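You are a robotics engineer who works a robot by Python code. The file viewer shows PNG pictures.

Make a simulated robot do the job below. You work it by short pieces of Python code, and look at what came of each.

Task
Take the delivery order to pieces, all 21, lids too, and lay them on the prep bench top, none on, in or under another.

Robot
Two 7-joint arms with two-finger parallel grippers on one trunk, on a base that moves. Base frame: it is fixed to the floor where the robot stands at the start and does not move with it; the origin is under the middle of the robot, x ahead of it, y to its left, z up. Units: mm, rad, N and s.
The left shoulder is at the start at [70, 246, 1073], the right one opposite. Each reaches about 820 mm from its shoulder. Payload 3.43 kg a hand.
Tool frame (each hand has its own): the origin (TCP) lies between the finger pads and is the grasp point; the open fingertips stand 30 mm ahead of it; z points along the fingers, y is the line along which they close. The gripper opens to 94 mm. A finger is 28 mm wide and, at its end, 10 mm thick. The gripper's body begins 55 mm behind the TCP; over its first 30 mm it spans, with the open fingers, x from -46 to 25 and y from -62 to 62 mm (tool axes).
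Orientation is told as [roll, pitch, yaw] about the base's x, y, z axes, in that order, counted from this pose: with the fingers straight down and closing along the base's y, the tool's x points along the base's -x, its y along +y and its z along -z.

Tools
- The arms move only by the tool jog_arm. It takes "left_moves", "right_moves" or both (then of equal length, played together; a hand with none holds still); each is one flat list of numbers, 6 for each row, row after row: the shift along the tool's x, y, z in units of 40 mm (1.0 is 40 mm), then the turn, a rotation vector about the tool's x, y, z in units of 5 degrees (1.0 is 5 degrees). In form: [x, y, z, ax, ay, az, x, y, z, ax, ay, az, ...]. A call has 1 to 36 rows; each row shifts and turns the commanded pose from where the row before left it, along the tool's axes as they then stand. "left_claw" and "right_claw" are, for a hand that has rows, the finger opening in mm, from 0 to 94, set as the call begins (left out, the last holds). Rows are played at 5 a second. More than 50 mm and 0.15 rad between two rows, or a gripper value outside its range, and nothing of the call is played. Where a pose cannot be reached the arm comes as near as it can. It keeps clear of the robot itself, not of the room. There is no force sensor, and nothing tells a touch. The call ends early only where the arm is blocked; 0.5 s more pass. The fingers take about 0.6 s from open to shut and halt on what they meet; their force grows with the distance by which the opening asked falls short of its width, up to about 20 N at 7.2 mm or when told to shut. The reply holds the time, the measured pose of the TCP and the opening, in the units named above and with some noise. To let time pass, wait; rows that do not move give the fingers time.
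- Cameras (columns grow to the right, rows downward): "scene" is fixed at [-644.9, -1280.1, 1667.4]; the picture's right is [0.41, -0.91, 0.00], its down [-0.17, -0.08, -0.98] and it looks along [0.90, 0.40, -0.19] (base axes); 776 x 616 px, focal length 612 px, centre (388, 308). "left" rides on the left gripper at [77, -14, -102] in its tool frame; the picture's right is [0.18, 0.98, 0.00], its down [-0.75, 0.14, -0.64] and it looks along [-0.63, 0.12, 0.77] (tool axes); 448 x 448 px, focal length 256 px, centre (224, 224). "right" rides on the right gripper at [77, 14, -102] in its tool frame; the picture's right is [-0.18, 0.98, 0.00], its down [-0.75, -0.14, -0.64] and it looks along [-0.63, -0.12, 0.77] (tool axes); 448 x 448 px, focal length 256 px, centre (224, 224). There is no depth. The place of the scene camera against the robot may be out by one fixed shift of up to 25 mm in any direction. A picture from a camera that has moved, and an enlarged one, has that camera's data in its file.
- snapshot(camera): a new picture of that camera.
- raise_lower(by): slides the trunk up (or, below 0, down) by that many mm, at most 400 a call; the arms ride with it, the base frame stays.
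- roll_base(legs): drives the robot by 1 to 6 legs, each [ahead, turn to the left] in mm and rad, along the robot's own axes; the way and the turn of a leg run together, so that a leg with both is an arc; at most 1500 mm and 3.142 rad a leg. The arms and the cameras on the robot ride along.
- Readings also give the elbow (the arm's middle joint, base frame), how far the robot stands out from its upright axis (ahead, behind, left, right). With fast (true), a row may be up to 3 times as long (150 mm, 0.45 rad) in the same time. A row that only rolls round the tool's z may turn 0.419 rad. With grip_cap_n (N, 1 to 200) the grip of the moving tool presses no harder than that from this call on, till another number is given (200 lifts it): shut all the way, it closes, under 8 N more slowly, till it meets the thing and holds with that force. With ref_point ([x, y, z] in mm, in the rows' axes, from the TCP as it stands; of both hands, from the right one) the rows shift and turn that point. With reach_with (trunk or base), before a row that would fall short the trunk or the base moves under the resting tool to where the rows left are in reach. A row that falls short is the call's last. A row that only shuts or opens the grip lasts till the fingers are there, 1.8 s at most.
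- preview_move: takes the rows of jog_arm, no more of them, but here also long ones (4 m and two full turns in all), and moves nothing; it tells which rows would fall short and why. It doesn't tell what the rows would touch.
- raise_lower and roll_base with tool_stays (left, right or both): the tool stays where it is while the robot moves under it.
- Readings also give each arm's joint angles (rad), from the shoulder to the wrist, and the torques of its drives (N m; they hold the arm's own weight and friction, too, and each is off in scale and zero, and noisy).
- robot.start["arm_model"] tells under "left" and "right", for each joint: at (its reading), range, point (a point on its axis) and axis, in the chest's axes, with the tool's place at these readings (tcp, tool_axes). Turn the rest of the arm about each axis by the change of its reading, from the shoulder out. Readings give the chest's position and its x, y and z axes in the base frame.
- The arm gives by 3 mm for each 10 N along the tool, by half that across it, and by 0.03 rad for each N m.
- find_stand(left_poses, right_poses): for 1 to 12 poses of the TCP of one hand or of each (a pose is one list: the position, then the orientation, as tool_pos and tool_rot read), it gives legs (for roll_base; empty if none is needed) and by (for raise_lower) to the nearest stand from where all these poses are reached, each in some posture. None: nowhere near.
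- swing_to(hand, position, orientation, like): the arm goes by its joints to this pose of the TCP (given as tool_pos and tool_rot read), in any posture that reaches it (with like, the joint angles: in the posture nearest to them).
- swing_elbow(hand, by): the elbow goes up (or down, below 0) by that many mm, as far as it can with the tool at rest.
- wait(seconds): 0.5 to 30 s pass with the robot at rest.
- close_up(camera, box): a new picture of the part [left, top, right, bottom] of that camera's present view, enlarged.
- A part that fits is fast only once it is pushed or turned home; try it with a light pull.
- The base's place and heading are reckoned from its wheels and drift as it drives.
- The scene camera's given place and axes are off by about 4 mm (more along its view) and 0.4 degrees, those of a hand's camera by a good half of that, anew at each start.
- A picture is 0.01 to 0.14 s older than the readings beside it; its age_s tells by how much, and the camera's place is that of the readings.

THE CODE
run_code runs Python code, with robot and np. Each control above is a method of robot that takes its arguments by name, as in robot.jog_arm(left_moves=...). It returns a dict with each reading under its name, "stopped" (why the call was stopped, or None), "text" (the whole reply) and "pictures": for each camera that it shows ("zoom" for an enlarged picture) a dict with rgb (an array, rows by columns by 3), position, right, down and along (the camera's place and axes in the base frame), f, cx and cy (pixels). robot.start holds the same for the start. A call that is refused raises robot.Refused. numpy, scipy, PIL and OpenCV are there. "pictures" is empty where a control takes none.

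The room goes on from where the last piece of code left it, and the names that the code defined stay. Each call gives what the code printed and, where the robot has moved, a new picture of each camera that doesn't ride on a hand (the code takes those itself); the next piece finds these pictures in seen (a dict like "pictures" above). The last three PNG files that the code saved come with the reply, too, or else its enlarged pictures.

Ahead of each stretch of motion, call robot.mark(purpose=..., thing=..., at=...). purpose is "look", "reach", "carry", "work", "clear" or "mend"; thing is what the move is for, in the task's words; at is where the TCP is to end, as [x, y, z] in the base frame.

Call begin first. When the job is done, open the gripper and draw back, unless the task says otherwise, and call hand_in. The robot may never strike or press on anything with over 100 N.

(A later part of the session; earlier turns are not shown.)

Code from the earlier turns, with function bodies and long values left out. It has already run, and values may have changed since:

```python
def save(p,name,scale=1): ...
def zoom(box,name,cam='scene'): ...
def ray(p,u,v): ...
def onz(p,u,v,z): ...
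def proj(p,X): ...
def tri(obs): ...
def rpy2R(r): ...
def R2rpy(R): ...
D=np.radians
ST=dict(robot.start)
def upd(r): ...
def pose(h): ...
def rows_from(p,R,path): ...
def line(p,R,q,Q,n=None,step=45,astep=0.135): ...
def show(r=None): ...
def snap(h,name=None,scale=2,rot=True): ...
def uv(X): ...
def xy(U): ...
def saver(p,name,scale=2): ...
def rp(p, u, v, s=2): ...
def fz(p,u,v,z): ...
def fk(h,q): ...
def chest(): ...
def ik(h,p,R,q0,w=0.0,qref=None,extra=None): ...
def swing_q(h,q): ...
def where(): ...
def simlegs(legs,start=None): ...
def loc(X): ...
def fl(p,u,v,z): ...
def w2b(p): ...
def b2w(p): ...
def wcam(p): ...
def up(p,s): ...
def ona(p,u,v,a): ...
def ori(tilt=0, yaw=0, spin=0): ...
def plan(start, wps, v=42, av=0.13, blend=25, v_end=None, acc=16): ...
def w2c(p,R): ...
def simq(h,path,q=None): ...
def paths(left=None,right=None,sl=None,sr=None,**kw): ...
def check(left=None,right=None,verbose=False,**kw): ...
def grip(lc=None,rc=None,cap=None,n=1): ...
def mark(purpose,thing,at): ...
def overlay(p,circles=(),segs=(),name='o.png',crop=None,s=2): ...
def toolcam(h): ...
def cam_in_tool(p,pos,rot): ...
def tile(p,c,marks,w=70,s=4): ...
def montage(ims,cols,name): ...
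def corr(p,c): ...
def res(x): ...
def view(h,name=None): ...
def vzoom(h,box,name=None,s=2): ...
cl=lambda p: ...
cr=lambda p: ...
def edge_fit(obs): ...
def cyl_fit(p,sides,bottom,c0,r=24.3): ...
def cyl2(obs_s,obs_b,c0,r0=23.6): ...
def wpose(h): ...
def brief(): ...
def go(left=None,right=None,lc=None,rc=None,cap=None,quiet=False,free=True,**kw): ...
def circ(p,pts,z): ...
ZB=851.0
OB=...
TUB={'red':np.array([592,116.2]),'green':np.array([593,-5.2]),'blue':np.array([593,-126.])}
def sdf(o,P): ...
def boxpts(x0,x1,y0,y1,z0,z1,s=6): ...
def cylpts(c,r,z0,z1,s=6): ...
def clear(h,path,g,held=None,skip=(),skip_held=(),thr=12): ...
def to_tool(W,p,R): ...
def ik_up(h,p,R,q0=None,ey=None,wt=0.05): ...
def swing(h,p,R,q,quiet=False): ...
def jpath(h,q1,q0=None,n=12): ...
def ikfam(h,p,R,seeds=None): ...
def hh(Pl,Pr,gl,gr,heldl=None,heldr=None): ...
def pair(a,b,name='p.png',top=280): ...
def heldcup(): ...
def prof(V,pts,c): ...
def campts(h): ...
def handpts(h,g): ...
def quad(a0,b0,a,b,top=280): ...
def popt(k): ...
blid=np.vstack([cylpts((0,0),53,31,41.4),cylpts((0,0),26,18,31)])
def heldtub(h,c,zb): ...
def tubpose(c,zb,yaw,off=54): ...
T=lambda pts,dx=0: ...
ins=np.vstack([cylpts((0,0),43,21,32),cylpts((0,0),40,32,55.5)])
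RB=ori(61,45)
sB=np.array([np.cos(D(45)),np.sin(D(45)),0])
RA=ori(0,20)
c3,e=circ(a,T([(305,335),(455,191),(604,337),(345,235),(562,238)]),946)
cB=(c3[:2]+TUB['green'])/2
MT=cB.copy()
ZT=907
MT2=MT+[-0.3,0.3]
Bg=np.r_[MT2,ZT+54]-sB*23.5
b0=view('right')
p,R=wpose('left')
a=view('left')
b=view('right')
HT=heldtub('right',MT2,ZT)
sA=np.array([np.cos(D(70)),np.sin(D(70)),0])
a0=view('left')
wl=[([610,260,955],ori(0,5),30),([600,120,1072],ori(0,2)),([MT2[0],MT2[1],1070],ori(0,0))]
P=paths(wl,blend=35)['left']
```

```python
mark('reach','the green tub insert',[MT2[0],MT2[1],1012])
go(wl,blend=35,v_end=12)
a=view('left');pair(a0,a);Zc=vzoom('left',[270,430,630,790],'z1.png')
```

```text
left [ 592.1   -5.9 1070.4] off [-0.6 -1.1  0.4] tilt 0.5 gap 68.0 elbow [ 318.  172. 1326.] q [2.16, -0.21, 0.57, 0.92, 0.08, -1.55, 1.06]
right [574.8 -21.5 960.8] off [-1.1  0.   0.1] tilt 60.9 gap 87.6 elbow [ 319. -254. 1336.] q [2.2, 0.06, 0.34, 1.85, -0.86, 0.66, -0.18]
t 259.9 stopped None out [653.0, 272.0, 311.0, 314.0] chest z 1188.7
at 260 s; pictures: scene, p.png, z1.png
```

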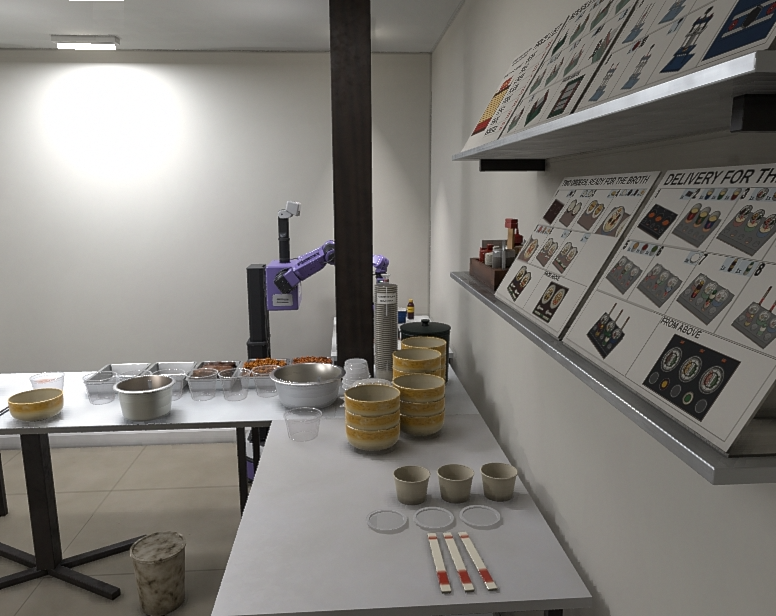

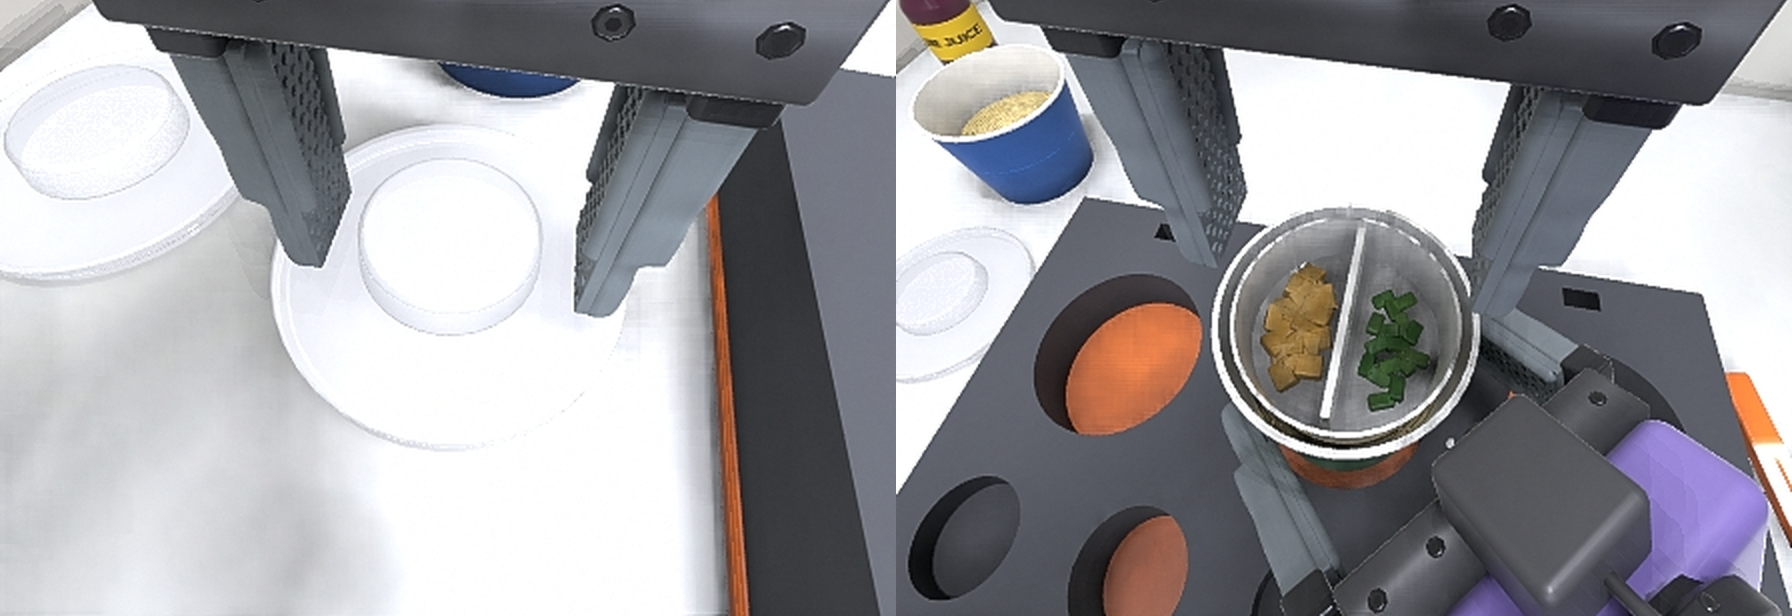

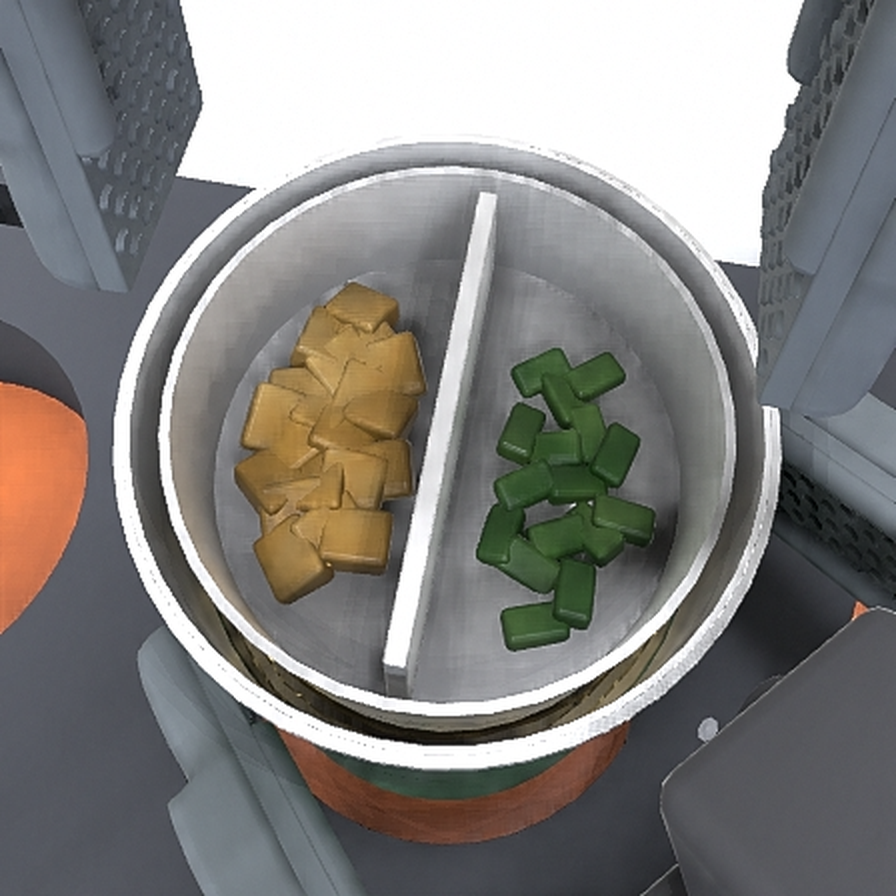

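```python
print(brief())
d1,d2=onz(Zc,487,194,990),onz(Zc,395,666,990)
print(d1,d2)
print(OB.keys())
view('left','l.png'); view('right','r.png')
```

```text
left [ 592.1   -5.9 1070.4] off [-0.4 -0.8  0.3] tilt 0.5 gap 68.0 elbow [ 318.  172. 1326.] q [2.16, -0.21, 0.57, 0.92, 0.08, -1.55, 1.06]
right [574.8 -21.5 960.8] off [-1.1  0.   0.1] tilt 60.9 gap 87.6 elbow [ 319. -254. 1336.] q [2.2, 0.06, 0.34, 1.85, -0.86, 0.66, -0.18]
t 259.9 stopped None out [653.0, 272.0, 311.0, 314.0] chest z 1188.7
None
[629.  -4. 990.] [556.2  -4.2 990. ]
dict_keys(['carrier', 'bench', 'wallL', 'wallB', 'post', 'juice', 'milk', 'stickL', 'stickR', 'stickM', 'clid_L', 'cup_L', 'clid_M', 'cup_M', 'clid_R', 'cup_R', 'lid_blue', 'knob_blue', 'tub_blue', 'ins_blue', 'lid_red', 'knob_red', 'tub_red', 'ins_red', 'lid_green', 'knob_green'])
at 260 s; pictures: l.png, r.png
```

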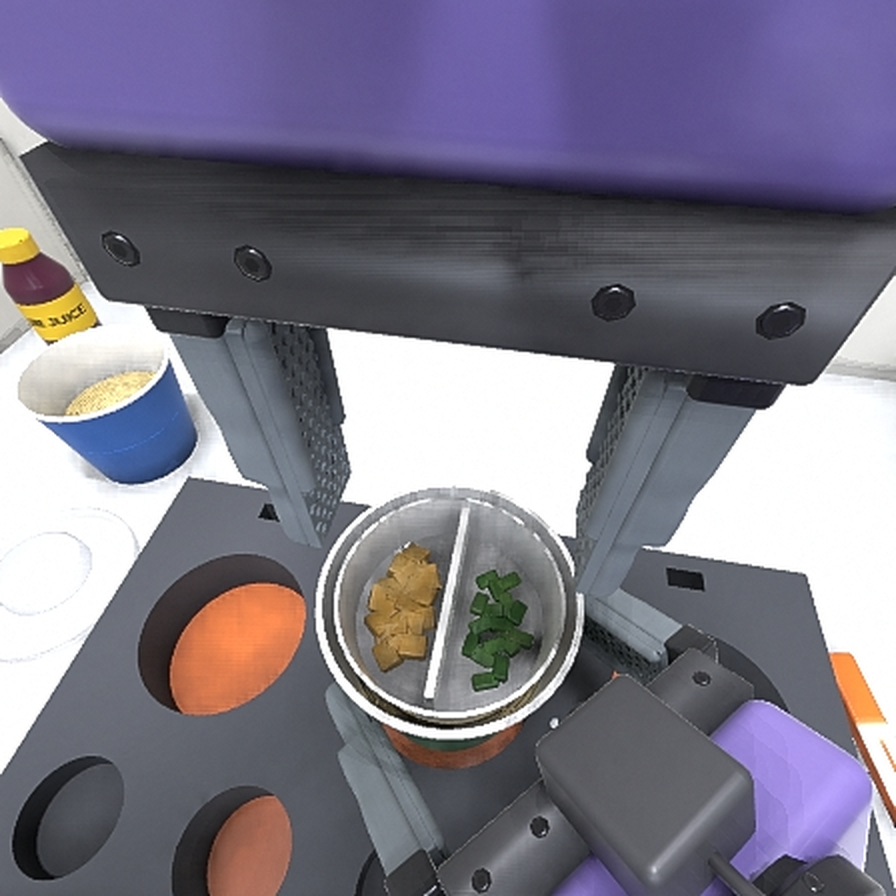

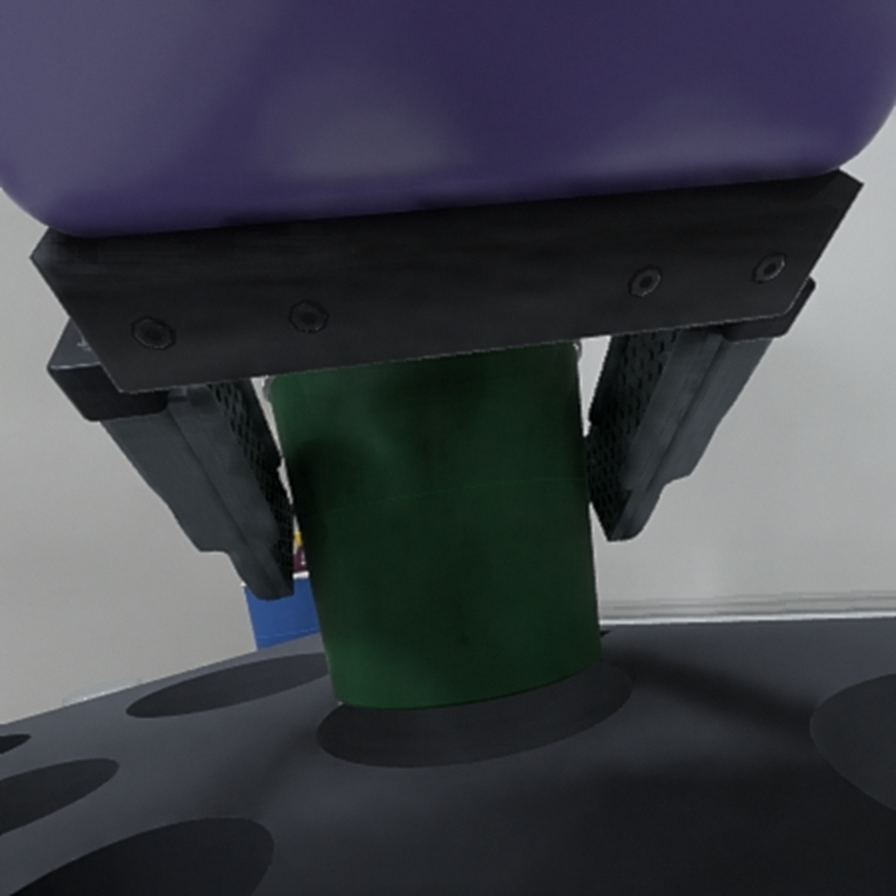

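```python
cI=((d1+d2)/2)[:2];dd=d1-d2;yw=np.degrees(np.arctan2(dd[1],dd[0]));RI=ori(0,yw);print(cI,yw)
mark('reach','insert of the green tub',[*cI,1012])
go([([*cI,1012],RI,12)],lc=16,v_end=5)
grip(lc=0)
a=view('left');b=view('right');pair(a,b)
```

```text
[592.6  -4.1] 0.1845078382469688
left [ 592.1   -5.1 1012.3] off [-0.4 -1.   0.3] tilt 0.2 gap 15.9 elbow [ 328.  173. 1307.] q [2.08, -0.21, 0.55, 0.96, -0.02, -1.4, 1.03]
right [574.8 -21.8 960.7] off [-1.1 -0.2  0. ] tilt 60.9 gap 87.6 elbow [ 321. -254. 1338.] q [2.2, 0.06, 0.34, 1.84, -0.86, 0.66, -0.18]
t 261.7 stopped None out [653.0, 272.0, 311.0, 314.0] chest z 1189.3
gaps 2.5 87.6 None
at 262 s; pictures: scene, p.png
```

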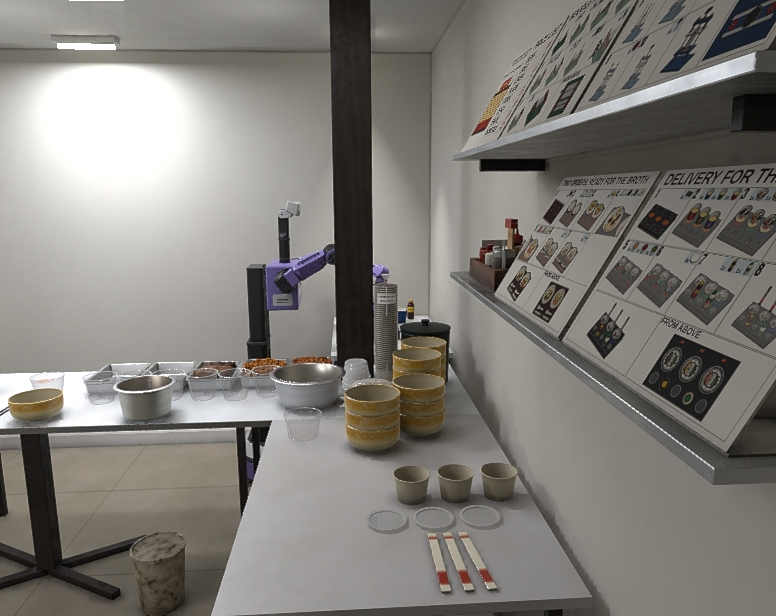

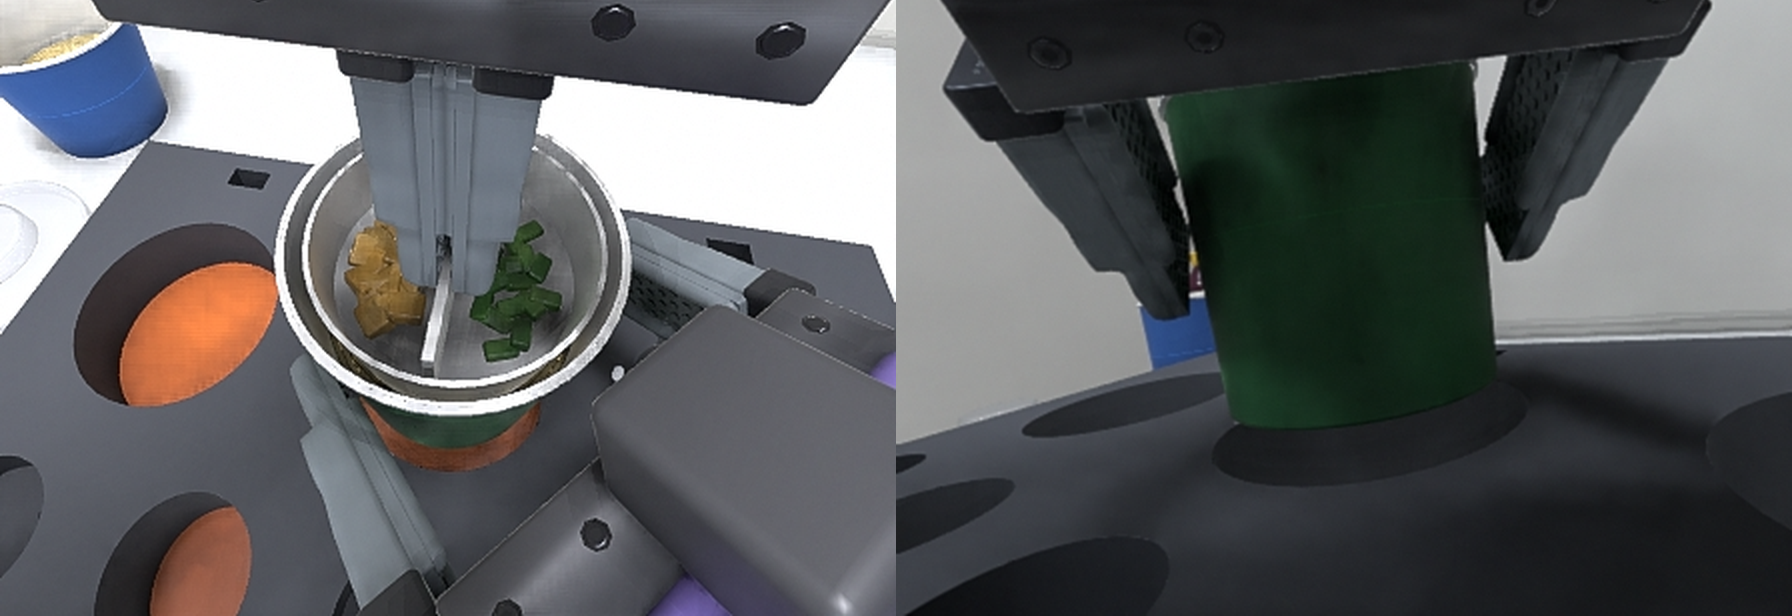

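```python
mark('carry','insert of the green tub',[*cI,1062])
go([([*cI,1062],RI,14)],free=False,v_end=6)
a=view('left');b=view('right');pair(a,b)
for k,o in OB.items(): print(k,o)
print(ins.min(0),ins.max(0),HT.min(0),HT.max(0),sB)
```

```text
left [ 593.3   -3.4 1061.9] off [ 0.7  0.7 -0.1] tilt 0.2 gap 2.5 elbow [ 317.  173. 1325.] q [2.15, -0.2, 0.58, 0.94, 0.05, -1.52, 1.06]
right [574.7 -21.8 960.9] off [-1.2 -0.3  0.2] tilt 61.0 gap 87.6 elbow [ 321. -254. 1338.] q [2.2, 0.06, 0.34, 1.84, -0.86, 0.67, -0.18]
t 263.6 stopped None out [653.0, 272.0, 310.0, 314.0] chest z 1189.3
carrier ('box', 462, 686, -199, 186, 851.0, 898)
bench ('box', 311, 925, -493, 472, 0, 851.0)
wallL ('box', -500, 1000, 486, 900, 0, 2500)
wallB ('box', 935, 1200, -900, 900, 0, 2500)
post ('box', 340, 560, -760, -572, 0, 2500)
juice ('cyl', 810, 369, 24, 851.0, 982)
milk ('cyl', 814, -376, 24, 851.0, 982)
stickL ('box', 337, 353, 10, 200, 851.0, 869)
stickR ('box', 472, 660, -270, -213, 851.0, 860)
stickM ('box', 339, 357, -210, -18, 851.0, 860)
clid_L ('cyl', 410, 248, 27.5, 851.0, 860)
cup_L ('cyl', 362, 330, 23, 851.0, 888)
clid_M ('cyl', 408, -185, 27.5, 851.0, 860)
cup_M ('cyl', 362, -275, 23, 851.0, 888)
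clid_R ('cyl', 428, -264, 27.5, 851.0, 860)
cup_R ('cyl', 425, -347, 23, 851.0, 888)
lid_blue ('cyl', 490, -424, 53, 851.0, 861.5)
knob_blue ('cyl', 490, -424, 27, 851.0, 875)
tub_blue ('cyl', 735, 268, 48, 851.0, 938)
ins_blue ('cyl', 370, -424, 43, 851.0, 886)
lid_red ('cyl', 620, 392, 53, 851.0, 861.5)
knob_red ('cyl', 620, 392, 27, 851.0, 875)
tub_red ('cyl', 720, -400, 48, 851.0, 938)
ins_red ('cyl', 495, 390, 43, 851.0, 886)
lid_green ('cyl', 612, 263, 53, 851.0, 861.5)
knob_green ('cyl', 612, 263, 27, 851.0, 875)
[-42.9 -43.   21. ] [43.  43.  55.5] [-63.7 -47.6 -36.8] [54.3 47.4 81. ] [0.7 0.7 0. ]
at 264 s; pictures: scene, p.png
```

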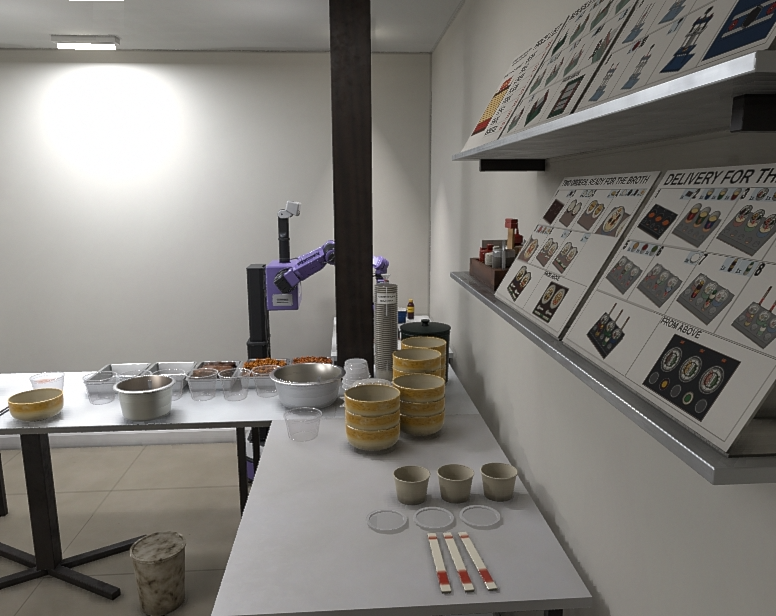

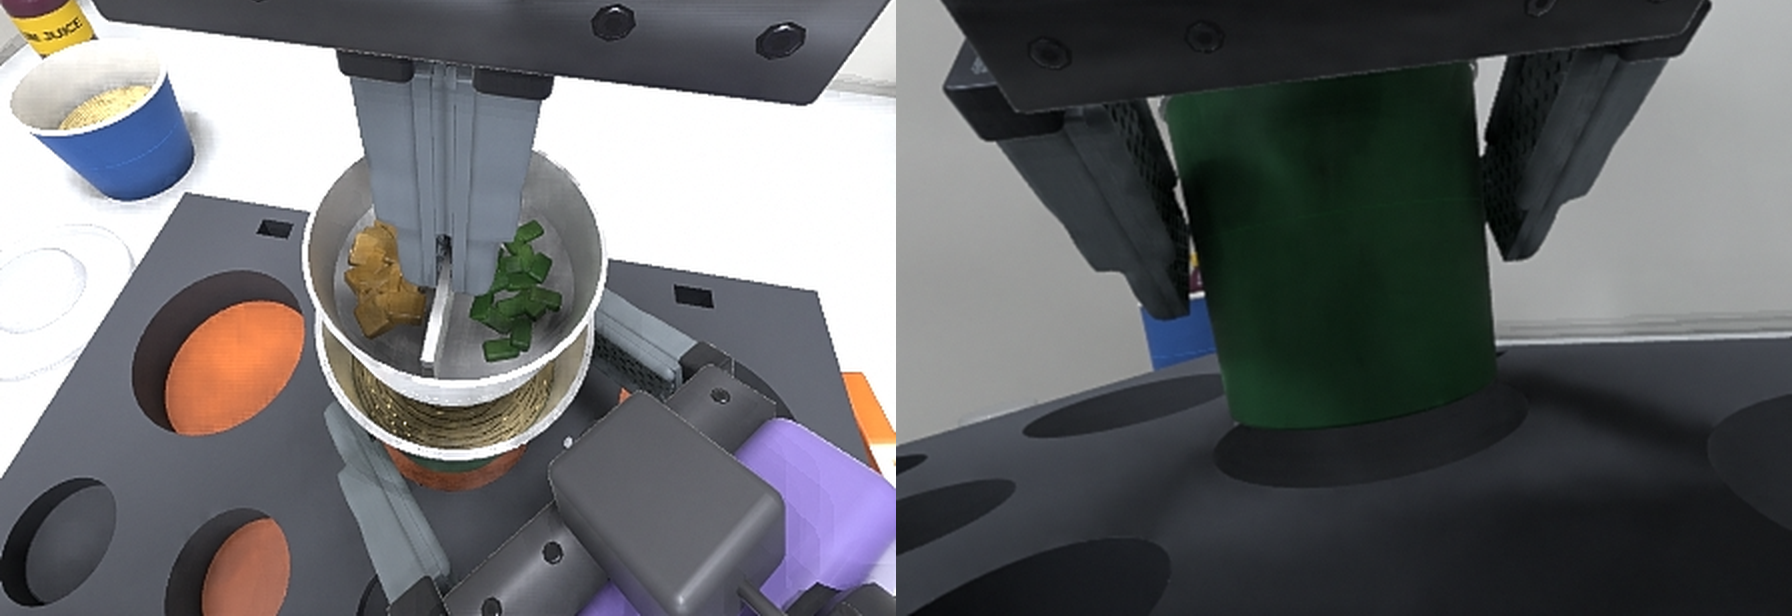

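```python
pL=wpose('left')[0];pR=wpose('right')[0]
tI=[500,265];tT=[738,-277]
wl=[(pL+np.array([-12,60,5]),RI,30),([520,200,1040],ori(0,0),34),([*tI,965],ori(0,0)),([*tI,908.5],ori(0,0),22)]
wr=[(pR+np.array([10,-50,8]),RB,30),tubpose([680,-200],935,15),(*tubpose(tT,900,0),30),(*tubpose(tT,850.5,0),20)]
kw=dict(blend=25,acc=10,v_end=4)
check(wl,wr,**kw)
P=paths(wl,wr,**kw)
clear('left',P['left'],2.5,ins,thr=20);clear('right',P['right'],87.6,HT,thr=20)
hh(P['left'],P['right'],2.5,87.6,ins,HT)
clear('right',[P['right'][-1]],94,thr=20)
for (p,R),(q,Q) in zip(P['left'],P['right']): print(p.round(),q.round())
```

```text
left 14 rows; err 0.0 elbow out 352 q end [2.3, 0.38, 0.22, 1.78, -0.52, -0.77, 0.67]
right 14 rows; err 0.0 elbow out 299 q end [1.94, 0.06, -0.02, 1.39, -0.27, 0.6, -0.08]
every row is in reach
left close: {'held-bench': (2.0, 13), 'held-lid_green': (19.0, 13)}
right close: {'fingers-carrier': (19.5, 13), 'fingers-tub_red': (16.2, 12), 'body-carrier': (19.6, 13), 'camera-bench': (10.6, 13), 'camera-stickR': (2.7, 13), 'held-carrier': (9.8, 0), 'held-bench': (-0.3, 13)}
hands: {'held-fingers': (25, 0), 'held-body': (25, 0), 'held-held': (10, 1)}
right close: {'fingers-carrier': (-1.6, 0), 'fingers-tub_red': (13.0, 0), 'body-carrier': (19.6, 0), 'camera-carrier': (-7.1, 0), 'camera-bench': (10.6, 0), 'camera-stickR': (2.7, 0)}
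[ 589.   12. 1063.] [579. -37. 963.]
[ 584.   37. 1065.] [584. -60. 967.]
[ 576.   65. 1065.] [594. -86. 971.]
[ 564.   95. 1060.] [ 610. -116.  975.]
[ 552.  125. 1054.] [ 626. -148.  980.]
[ 539.  155. 1048.] [ 643. -179.  985.]
[ 527.  184. 1042.] [ 658. -205.  986.]
[ 517.  211. 1027.] [ 673. -226.  979.]
[509. 236. 998.] [ 690. -246.  969.]
[503. 255. 975.] [ 705. -265.  959.]
[501. 263. 955.] [ 712. -274.  946.]
[500. 265. 935.] [ 714. -277.  929.]
[500. 265. 917.] [ 714. -277.  913.]
[500. 265. 908.] [ 714. -277.  904.]
at 264 s; pictures: scene
```

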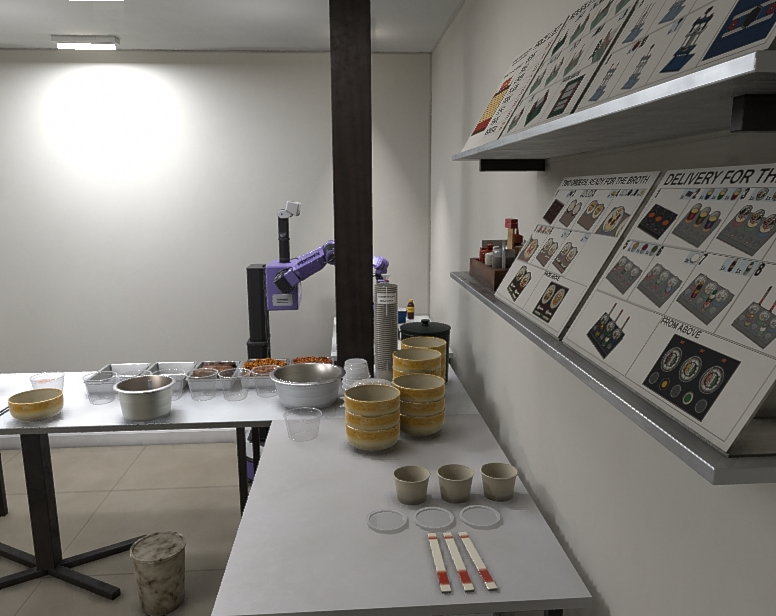

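```python
OBs=OB.pop('stickR')
for i,t in enumerate(np.linspace(0,1,13)):
    c=np.array([474,-262])*(1-t)+np.array([657,-222])*t
    OB[f'sR{i}']=('cyl',c[0],c[1],11,851.,860)
def cl1(h,pose,g,held=None):
    parts=handpts(h,g)
    if held is not None: parts['held']=held
    p,R=pose;res={}
    for n,Pp in parts.items():
        Wp=Pp@R.T+p
        for k,o in OB.items():
            d=sdf(o,Wp).min()
            if d<22 and k!='bench':res[n+'-'+k]=round(float(d),1)
    return res
for tT,y in(([738,-277],0),([745,-272],6),([750,-268],8),([755,-262],12),([760,-262],10)):
    print(tT,y,cl1('right',tubpose(tT,850.5,y),94,HT))
    p,R=tubpose(tT,850.5,y);print('    back',cl1('right',(p-R[:,2]*40+[0,0,4],R),94))
```

```text
[738, -277] 0 {'fingers-carrier': 16.4, 'fingers-tub_red': 13.0, 'body-carrier': 19.6, 'camera-sR4': 15.6, 'camera-sR5': 5.3, 'camera-sR6': 5.1, 'camera-sR7': 8.5, 'camera-sR8': 11.8, 'camera-sR9': 16.0}
    back {'fingers-carrier': 18.9, 'fingers-tub_red': 16.9}
[745, -272] 6 {'fingers-carrier': 17.0, 'fingers-tub_red': 14.7, 'body-tub_red': 20.9, 'camera-sR4': 21.3, 'camera-sR5': 9.7, 'camera-sR6': 7.1, 'camera-sR7': 10.4, 'camera-sR8': 14.6, 'camera-sR9': 19.3}
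    back {'fingers-carrier': 19.9, 'fingers-tub_red': 14.7}
[750, -268] 8 {'fingers-carrier': 16.0, 'fingers-tub_red': 16.5, 'body-tub_red': 19.3, 'camera-sR5': 13.6, 'camera-sR6': 8.0, 'camera-sR7': 10.6, 'camera-sR8': 14.7, 'camera-sR9': 18.9}
    back {'fingers-carrier': 18.4, 'fingers-tub_red': 16.5}
[755, -262] 12 {'fingers-carrier': 14.9, 'fingers-tub_red': 17.7, 'body-tub_red': 18.0, 'camera-sR5': 20.2, 'camera-sR6': 13.6, 'camera-sR7': 14.9, 'camera-sR8': 18.1, 'camera-sR9': 21.3}
    back {'fingers-carrier': 17.3, 'fingers-tub_red': 17.7}
[760, -262] 10 {'fingers-carrier': 15.5, 'fingers-tub_red': 19.0, 'body-carrier': 20.0, 'body-tub_red': 19.2, 'camera-sR5': 21.7, 'camera-sR6': 11.6, 'camera-sR7': 9.7, 'camera-sR8': 13.4, 'camera-sR9': 17.2}
    back {'fingers-carrier': 17.5, 'fingers-tub_red': 19.0}
at 264 s; pictures: none, as the robot has not moved
```

```python
tT=[755,-262];yT=12
wr=[(pR+np.array([10,-50,8]),RB,30),tubpose([690,-185],935,22),(*tubpose(tT,900,yT),30),(*tubpose(tT,850.5,yT),20)]
check(wl,wr,**kw)
P=paths(wl,wr,**kw)
clear('left',P['left'],2.5,ins,thr=16);clear('right',P['right'],87.6,HT,thr=16)
hh(P['left'],P['right'],2.5,87.6,ins,HT)
```

```text
left 14 rows; err 0.0 elbow out 352 q end [2.3, 0.38, 0.22, 1.78, -0.52, -0.77, 0.67]
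right 14 rows; err 0.0 elbow out 316 q end [1.88, 0.25, 0.14, 1.26, -0.73, 0.5, 0.05]
every row is in reach
left close: {'held-bench': (2.0, 13)}
right close: {'camera-bench': (10.6, 13), 'camera-sR6': (13.6, 13), 'camera-sR7': (14.9, 13), 'held-carrier': (9.8, 0), 'held-bench': (-0.3, 13)}
hands: {'held-fingers': (25, 0), 'held-body': (25, 0), 'held-held': (10, 1)}
at 264 s; pictures: scene
```

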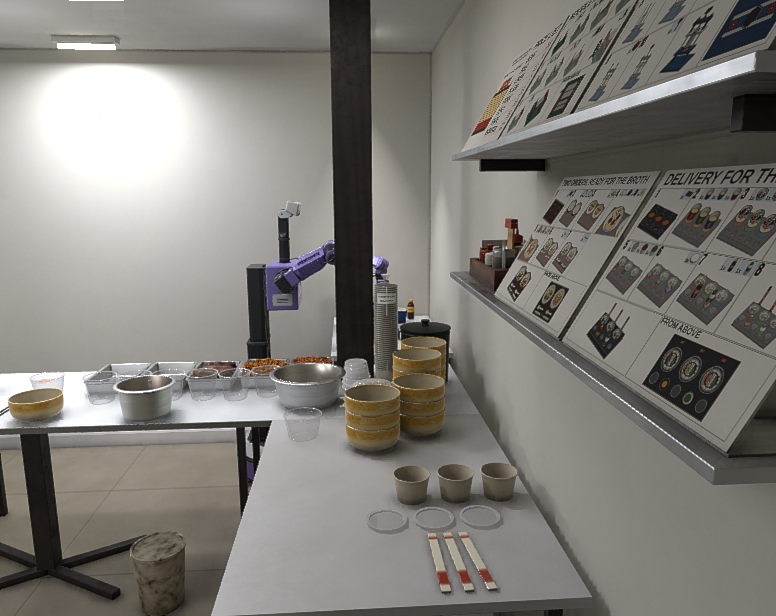

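```python
mark('carry','green tub and its insert',wr[-1][0])
go(wl,wr,free=False,**kw)
a=view('left');b=view('right');pair(a,b)
```

```text
left [499.1 264.5 911.6] off [-0.9 -0.5  3.1] tilt 0.6 gap 2.5 elbow [ 289.  350. 1350.] q [2.31, 0.39, 0.23, 1.79, -0.54, -0.78, 0.69]
right [ 732.9 -266.7  905.8] off [0.9 0.1 1.3] tilt 61.0 gap 87.6 elbow [ 347. -310. 1248.] q [1.88, 0.24, 0.14, 1.25, -0.73, 0.49, 0.05]
t 266.8 stopped None out [777.0, 272.0, 419.0, 373.0] chest z 1189.0
at 267 s; pictures: scene, p.png
```

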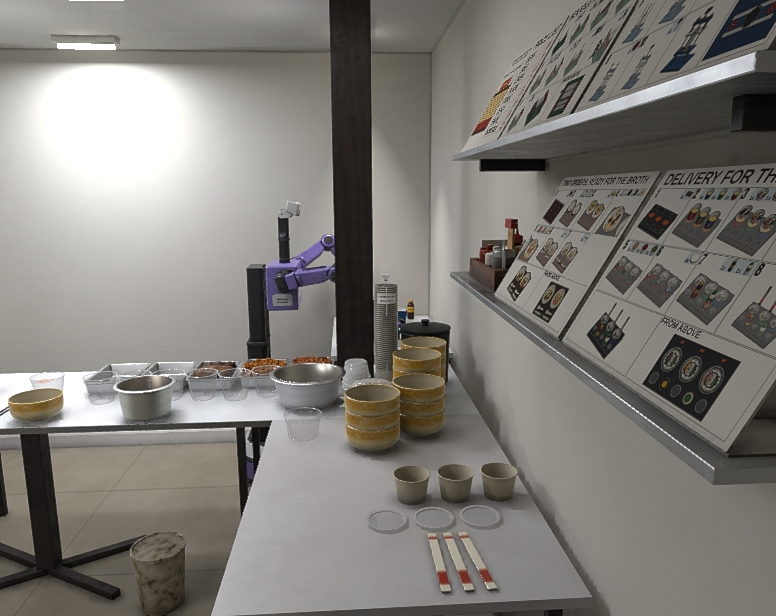

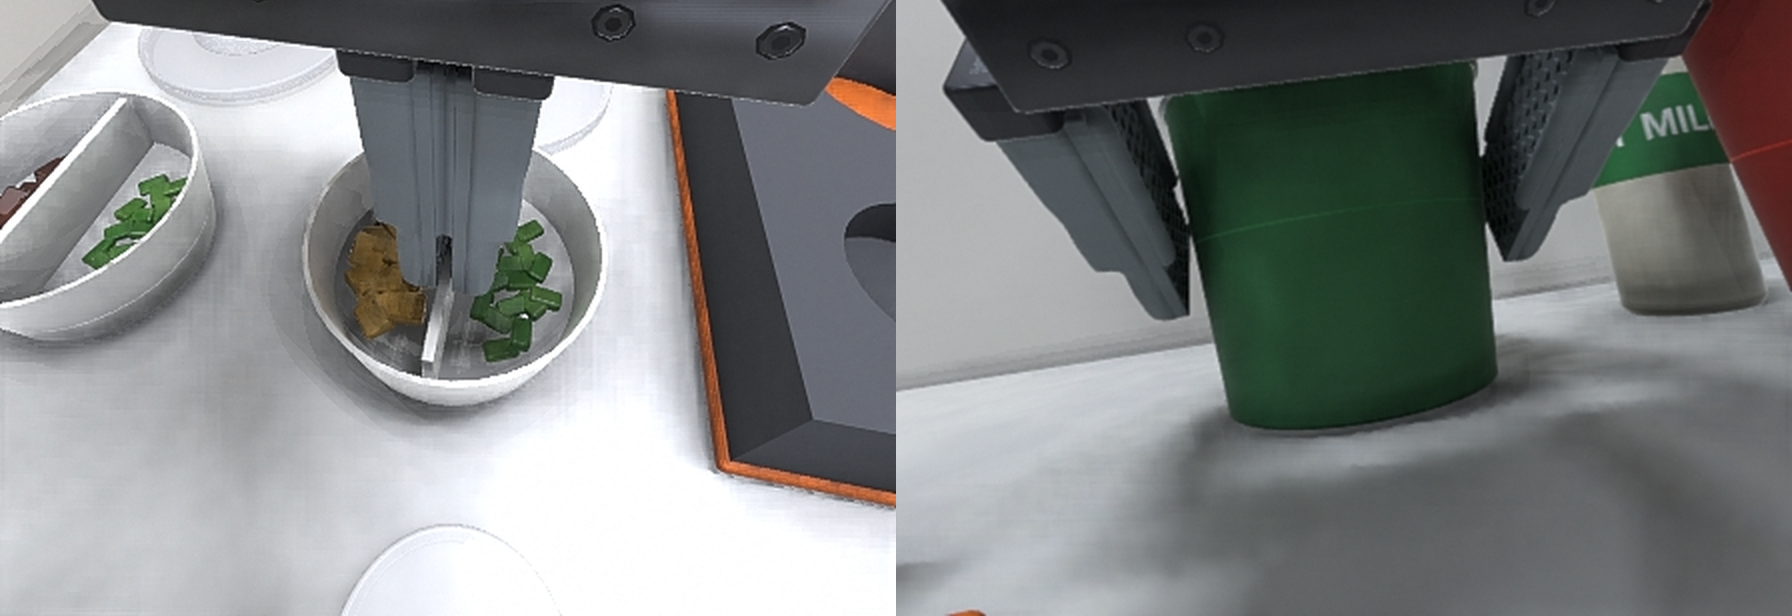

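```python
mark('clear','green tub and its insert',wr[-1][0])
grip(lc=14,rc=94)
OB['ins_green']=('cyl',499,264.5,43,851.,886);OB['tub_green']=('cyl',756,-262,48,851.,938)
pL,RL_=wpose('left');pR,RR_=wpose('right')
wl1=[(pL+[0,0,75],RL_,30)]
wr1=[(pR-RR_[:,2]*85+[0,0,8],RR_,30)]
wl=wl1+[([430,215,1170],ori(3,0))]
wr=wr1+[([430,-235,1170],ori(3,0))]
kw=dict(blend=30)
check(wl,wr,**kw)
P=paths(wl,wr,**kw)
clear('left',P['left'],14,thr=14);clear('right',P['right'],94,thr=14)
clear('left',P['left'],94,thr=14)
for (p,R),(q,Q) in zip(P['left'],P['right']): print(p.round(),q.round())
a=view('left');b=view('right');pair(a,b)
```

```text
gaps 14.4 94.1 None
left 13 rows; err 0.0 elbow out 391 q end [2.95, 0.57, 0.46, 1.99, -0.23, -1.48, 1.07]
right 13 rows; err 0.1 elbow out 415 q end [2.95, 0.67, 0.46, 1.99, -0.28, -1.54, 1.08]
every row is in reach
left close: {'fingers-ins_green': (-3.7, 0)}
right close: {'fingers-tub_green': (-1.2, 0), 'camera-bench': (13.9, 0)}
left close: {'fingers-ins_green': (3.5, 0)}
[500. 265. 920.] [ 717. -270.  914.]
[500. 265. 938.] [ 695. -275.  930.]
[500. 265. 958.] [ 672. -279.  945.]
[498. 264. 977.] [ 650. -280.  963.]
[494. 261. 998.] [ 624. -275.  987.]
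[ 485.  254. 1023.] [ 597. -269. 1013.]
[ 476.  248. 1048.] [ 570. -264. 1038.]
[ 466.  241. 1073.] [ 543. -258. 1064.]
[ 457.  234. 1098.] [ 516. -253. 1089.]
[ 447.  227. 1123.] [ 489. -247. 1114.]
[ 439.  222. 1145.] [ 462. -242. 1140.]
[ 433.  217. 1161.] [ 441. -237. 1159.]
[ 430.  215. 1170.] [ 430. -235. 1170.]
at 268 s; pictures: scene, p.png
```

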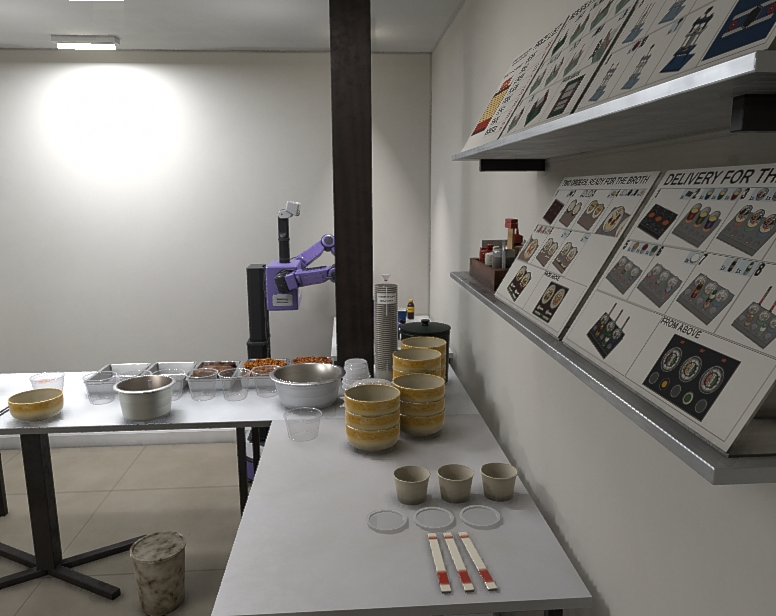

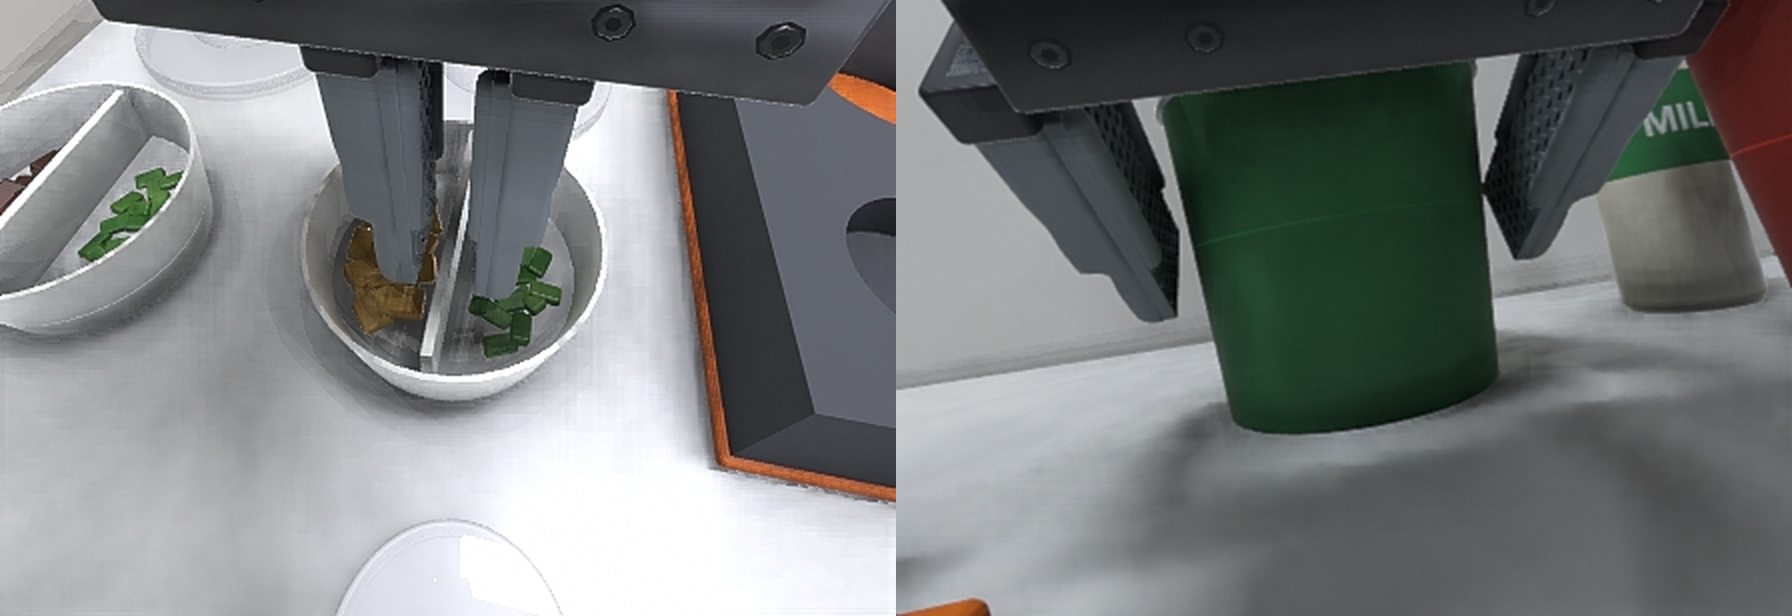

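```python
wl=wl1+[([440,170,1150],ori(3,0))]
wr=wr1+[([440,-200,1150],ori(3,0))]
P=paths(wl,wr,**kw)
E=max(abs(x[2][1]) for x in simq('left',P['left']));print(E)
check(wl,wr,**kw)
clear('right',P['right'],94,thr=12)
assert E<378
mark('clear','green tub and its insert',wr[-1][0])
go(wl,wr,lc=40,**kw)
A=view('left','l.png');B=view('right','r.png')
```

```text
357.26054828176734
left 13 rows; err 0.0 elbow out 357 q end [2.92, 0.33, 0.44, 1.96, -0.1, -1.3, 0.95]
right 13 rows; err 0.0 elbow out 349 q end [2.95, 0.4, 0.37, 1.98, -0.14, -1.32, 0.9]
every row is in reach
right close: {'fingers-tub_green': (-1.2, 0)}
left [ 439.9  168.4 1149.7] off [-0.1 -1.6 -0.3] tilt 3.0 gap 40.3 elbow [ 156.  329. 1456.] q [2.92, 0.32, 0.43, 1.96, -0.1, -1.29, 0.94]
right [ 440.7 -201.3 1149.1] off [ 0.7 -1.3 -0.9] tilt 3.2 gap 94.1 elbow [ 144. -336. 1454.] q [2.96, 0.35, 0.33, 1.98, -0.1, -1.28, 0.85]
t 271.1 stopped None out [491.0, 272.0, 397.0, 405.0] chest z 1189.6
at 271 s; pictures: scene, l.png, r.png
```

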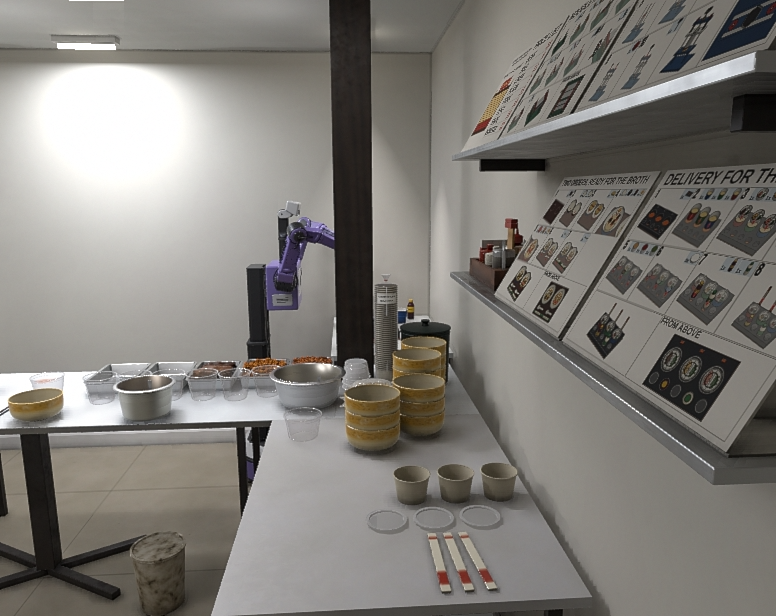

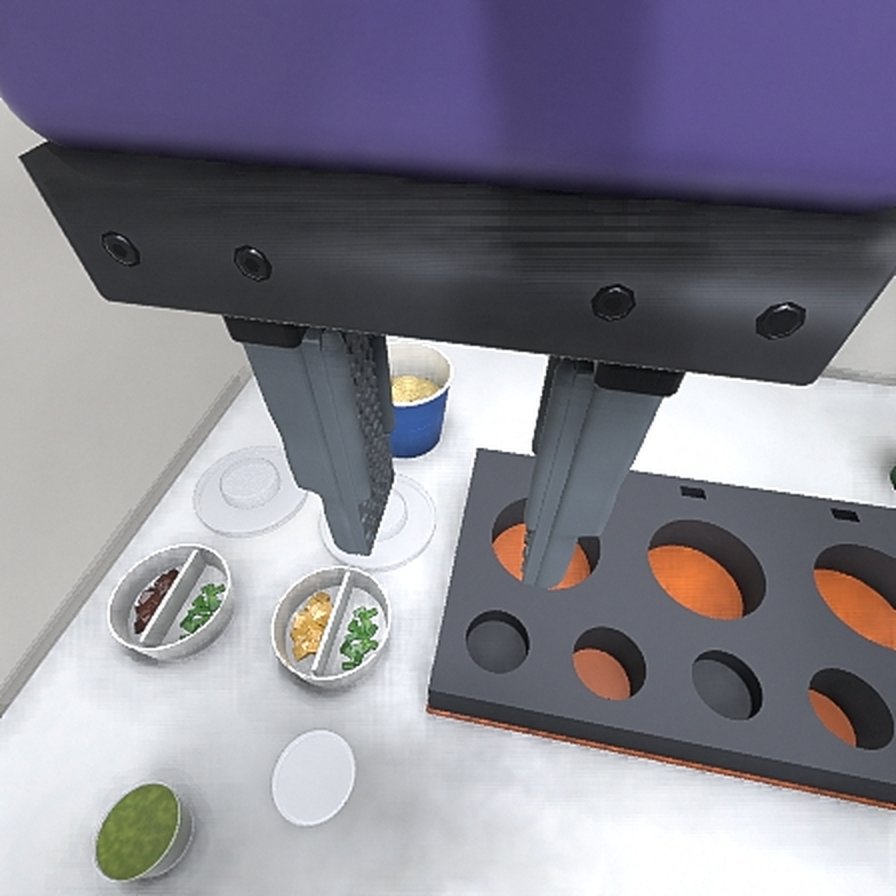

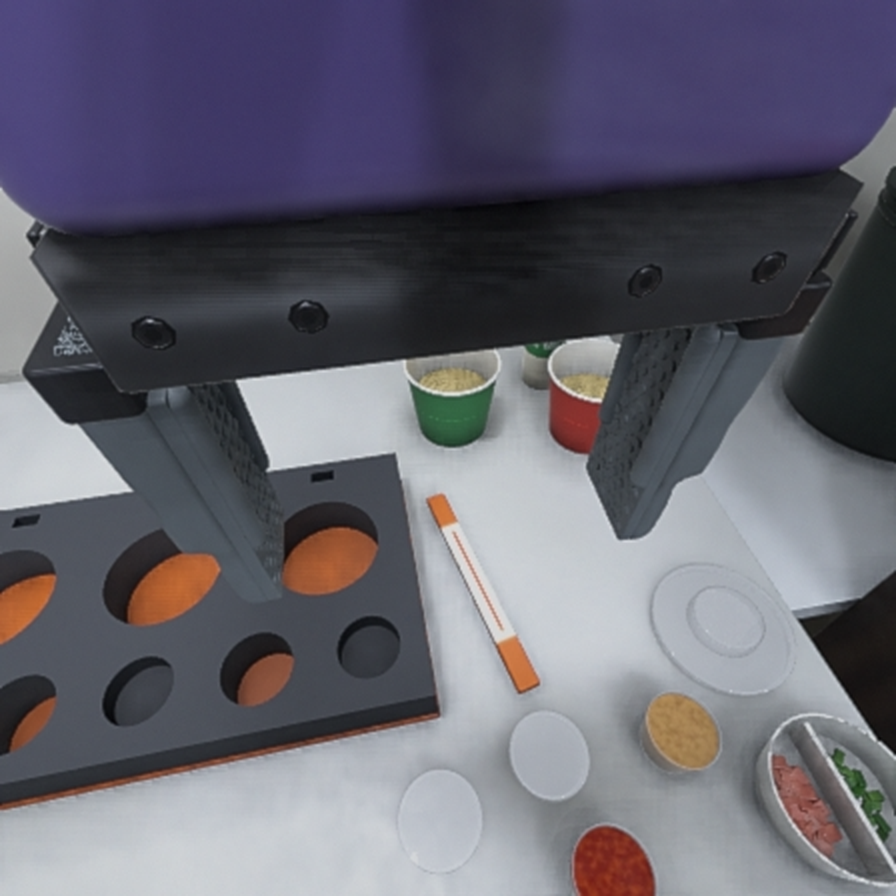

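```python
from PIL import Image
z=robot.close_up(camera='scene',box=[610,160,776,330])['pictures']['zoom']['rgb'];Image.fromarray(z).save('poster.png')
z=robot.close_up(camera='scene',box=[315,280,445,380])['pictures']['zoom']['rgb'];Image.fromarray(z).save('bench.png')
print('view bottom edge',onz(A,448,895,851),onz(B,448,895,851),onz(A,890,895,851),onz(B,5,895,851))
for n,(q,u,v) in {'ins_green':(A,331,627),'ins_red':(A,171,602)}.items(): print(n,onz(q,u,v,885))
print('green tub',onz(B,453,420,851),'stickR',onz(B,436,496,857),onz(B,528,688,857))
```

```text
view bottom edge [370.8 152.3 851. ] [ 373.  -181.6  851. ] [ 419.7 -100.9  851. ] [419.5  76.  851. ]
ins_green [496.4 262.6 885. ]
ins_red [491.5 385.  885. ]
green tub [ 765.3 -257.8  851. ] stickR [ 659.1 -221.5  857. ] [ 473.7 -258.7  857. ]
at 271 s; pictures: poster.png, bench.png
```

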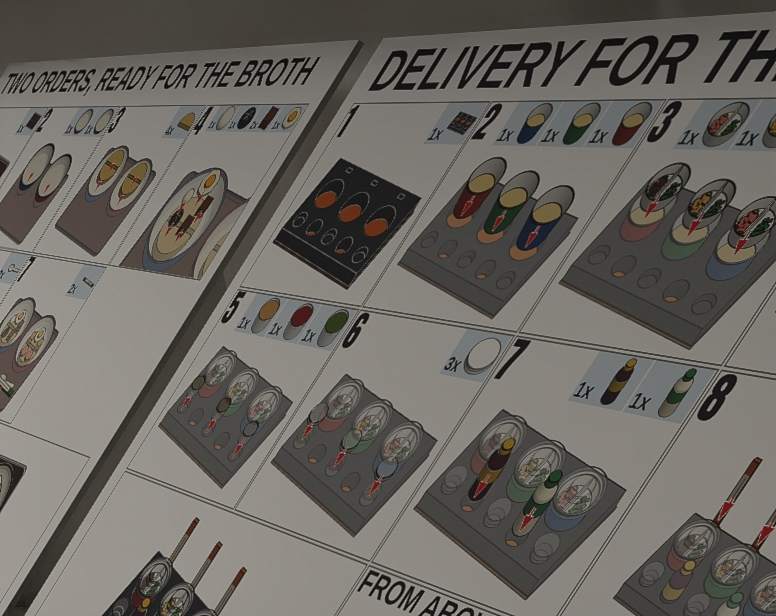

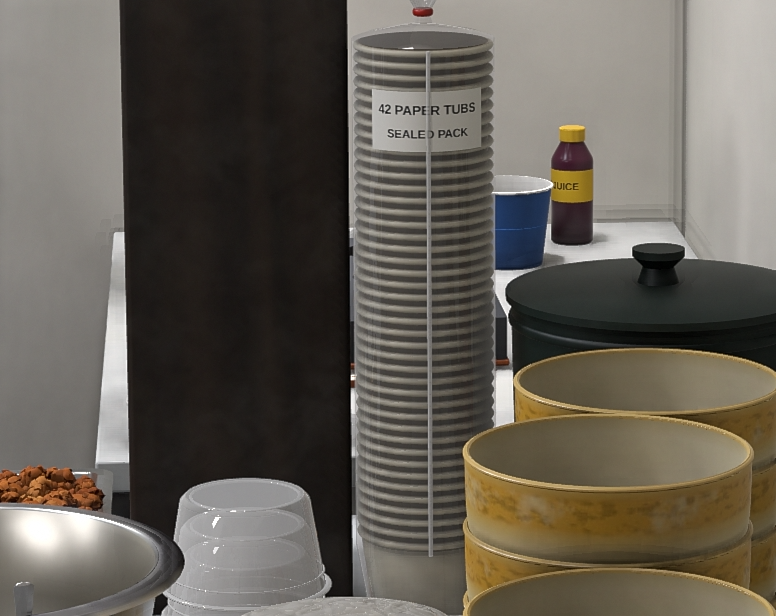

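Request:
hand_in()

```text
Handed in.
```

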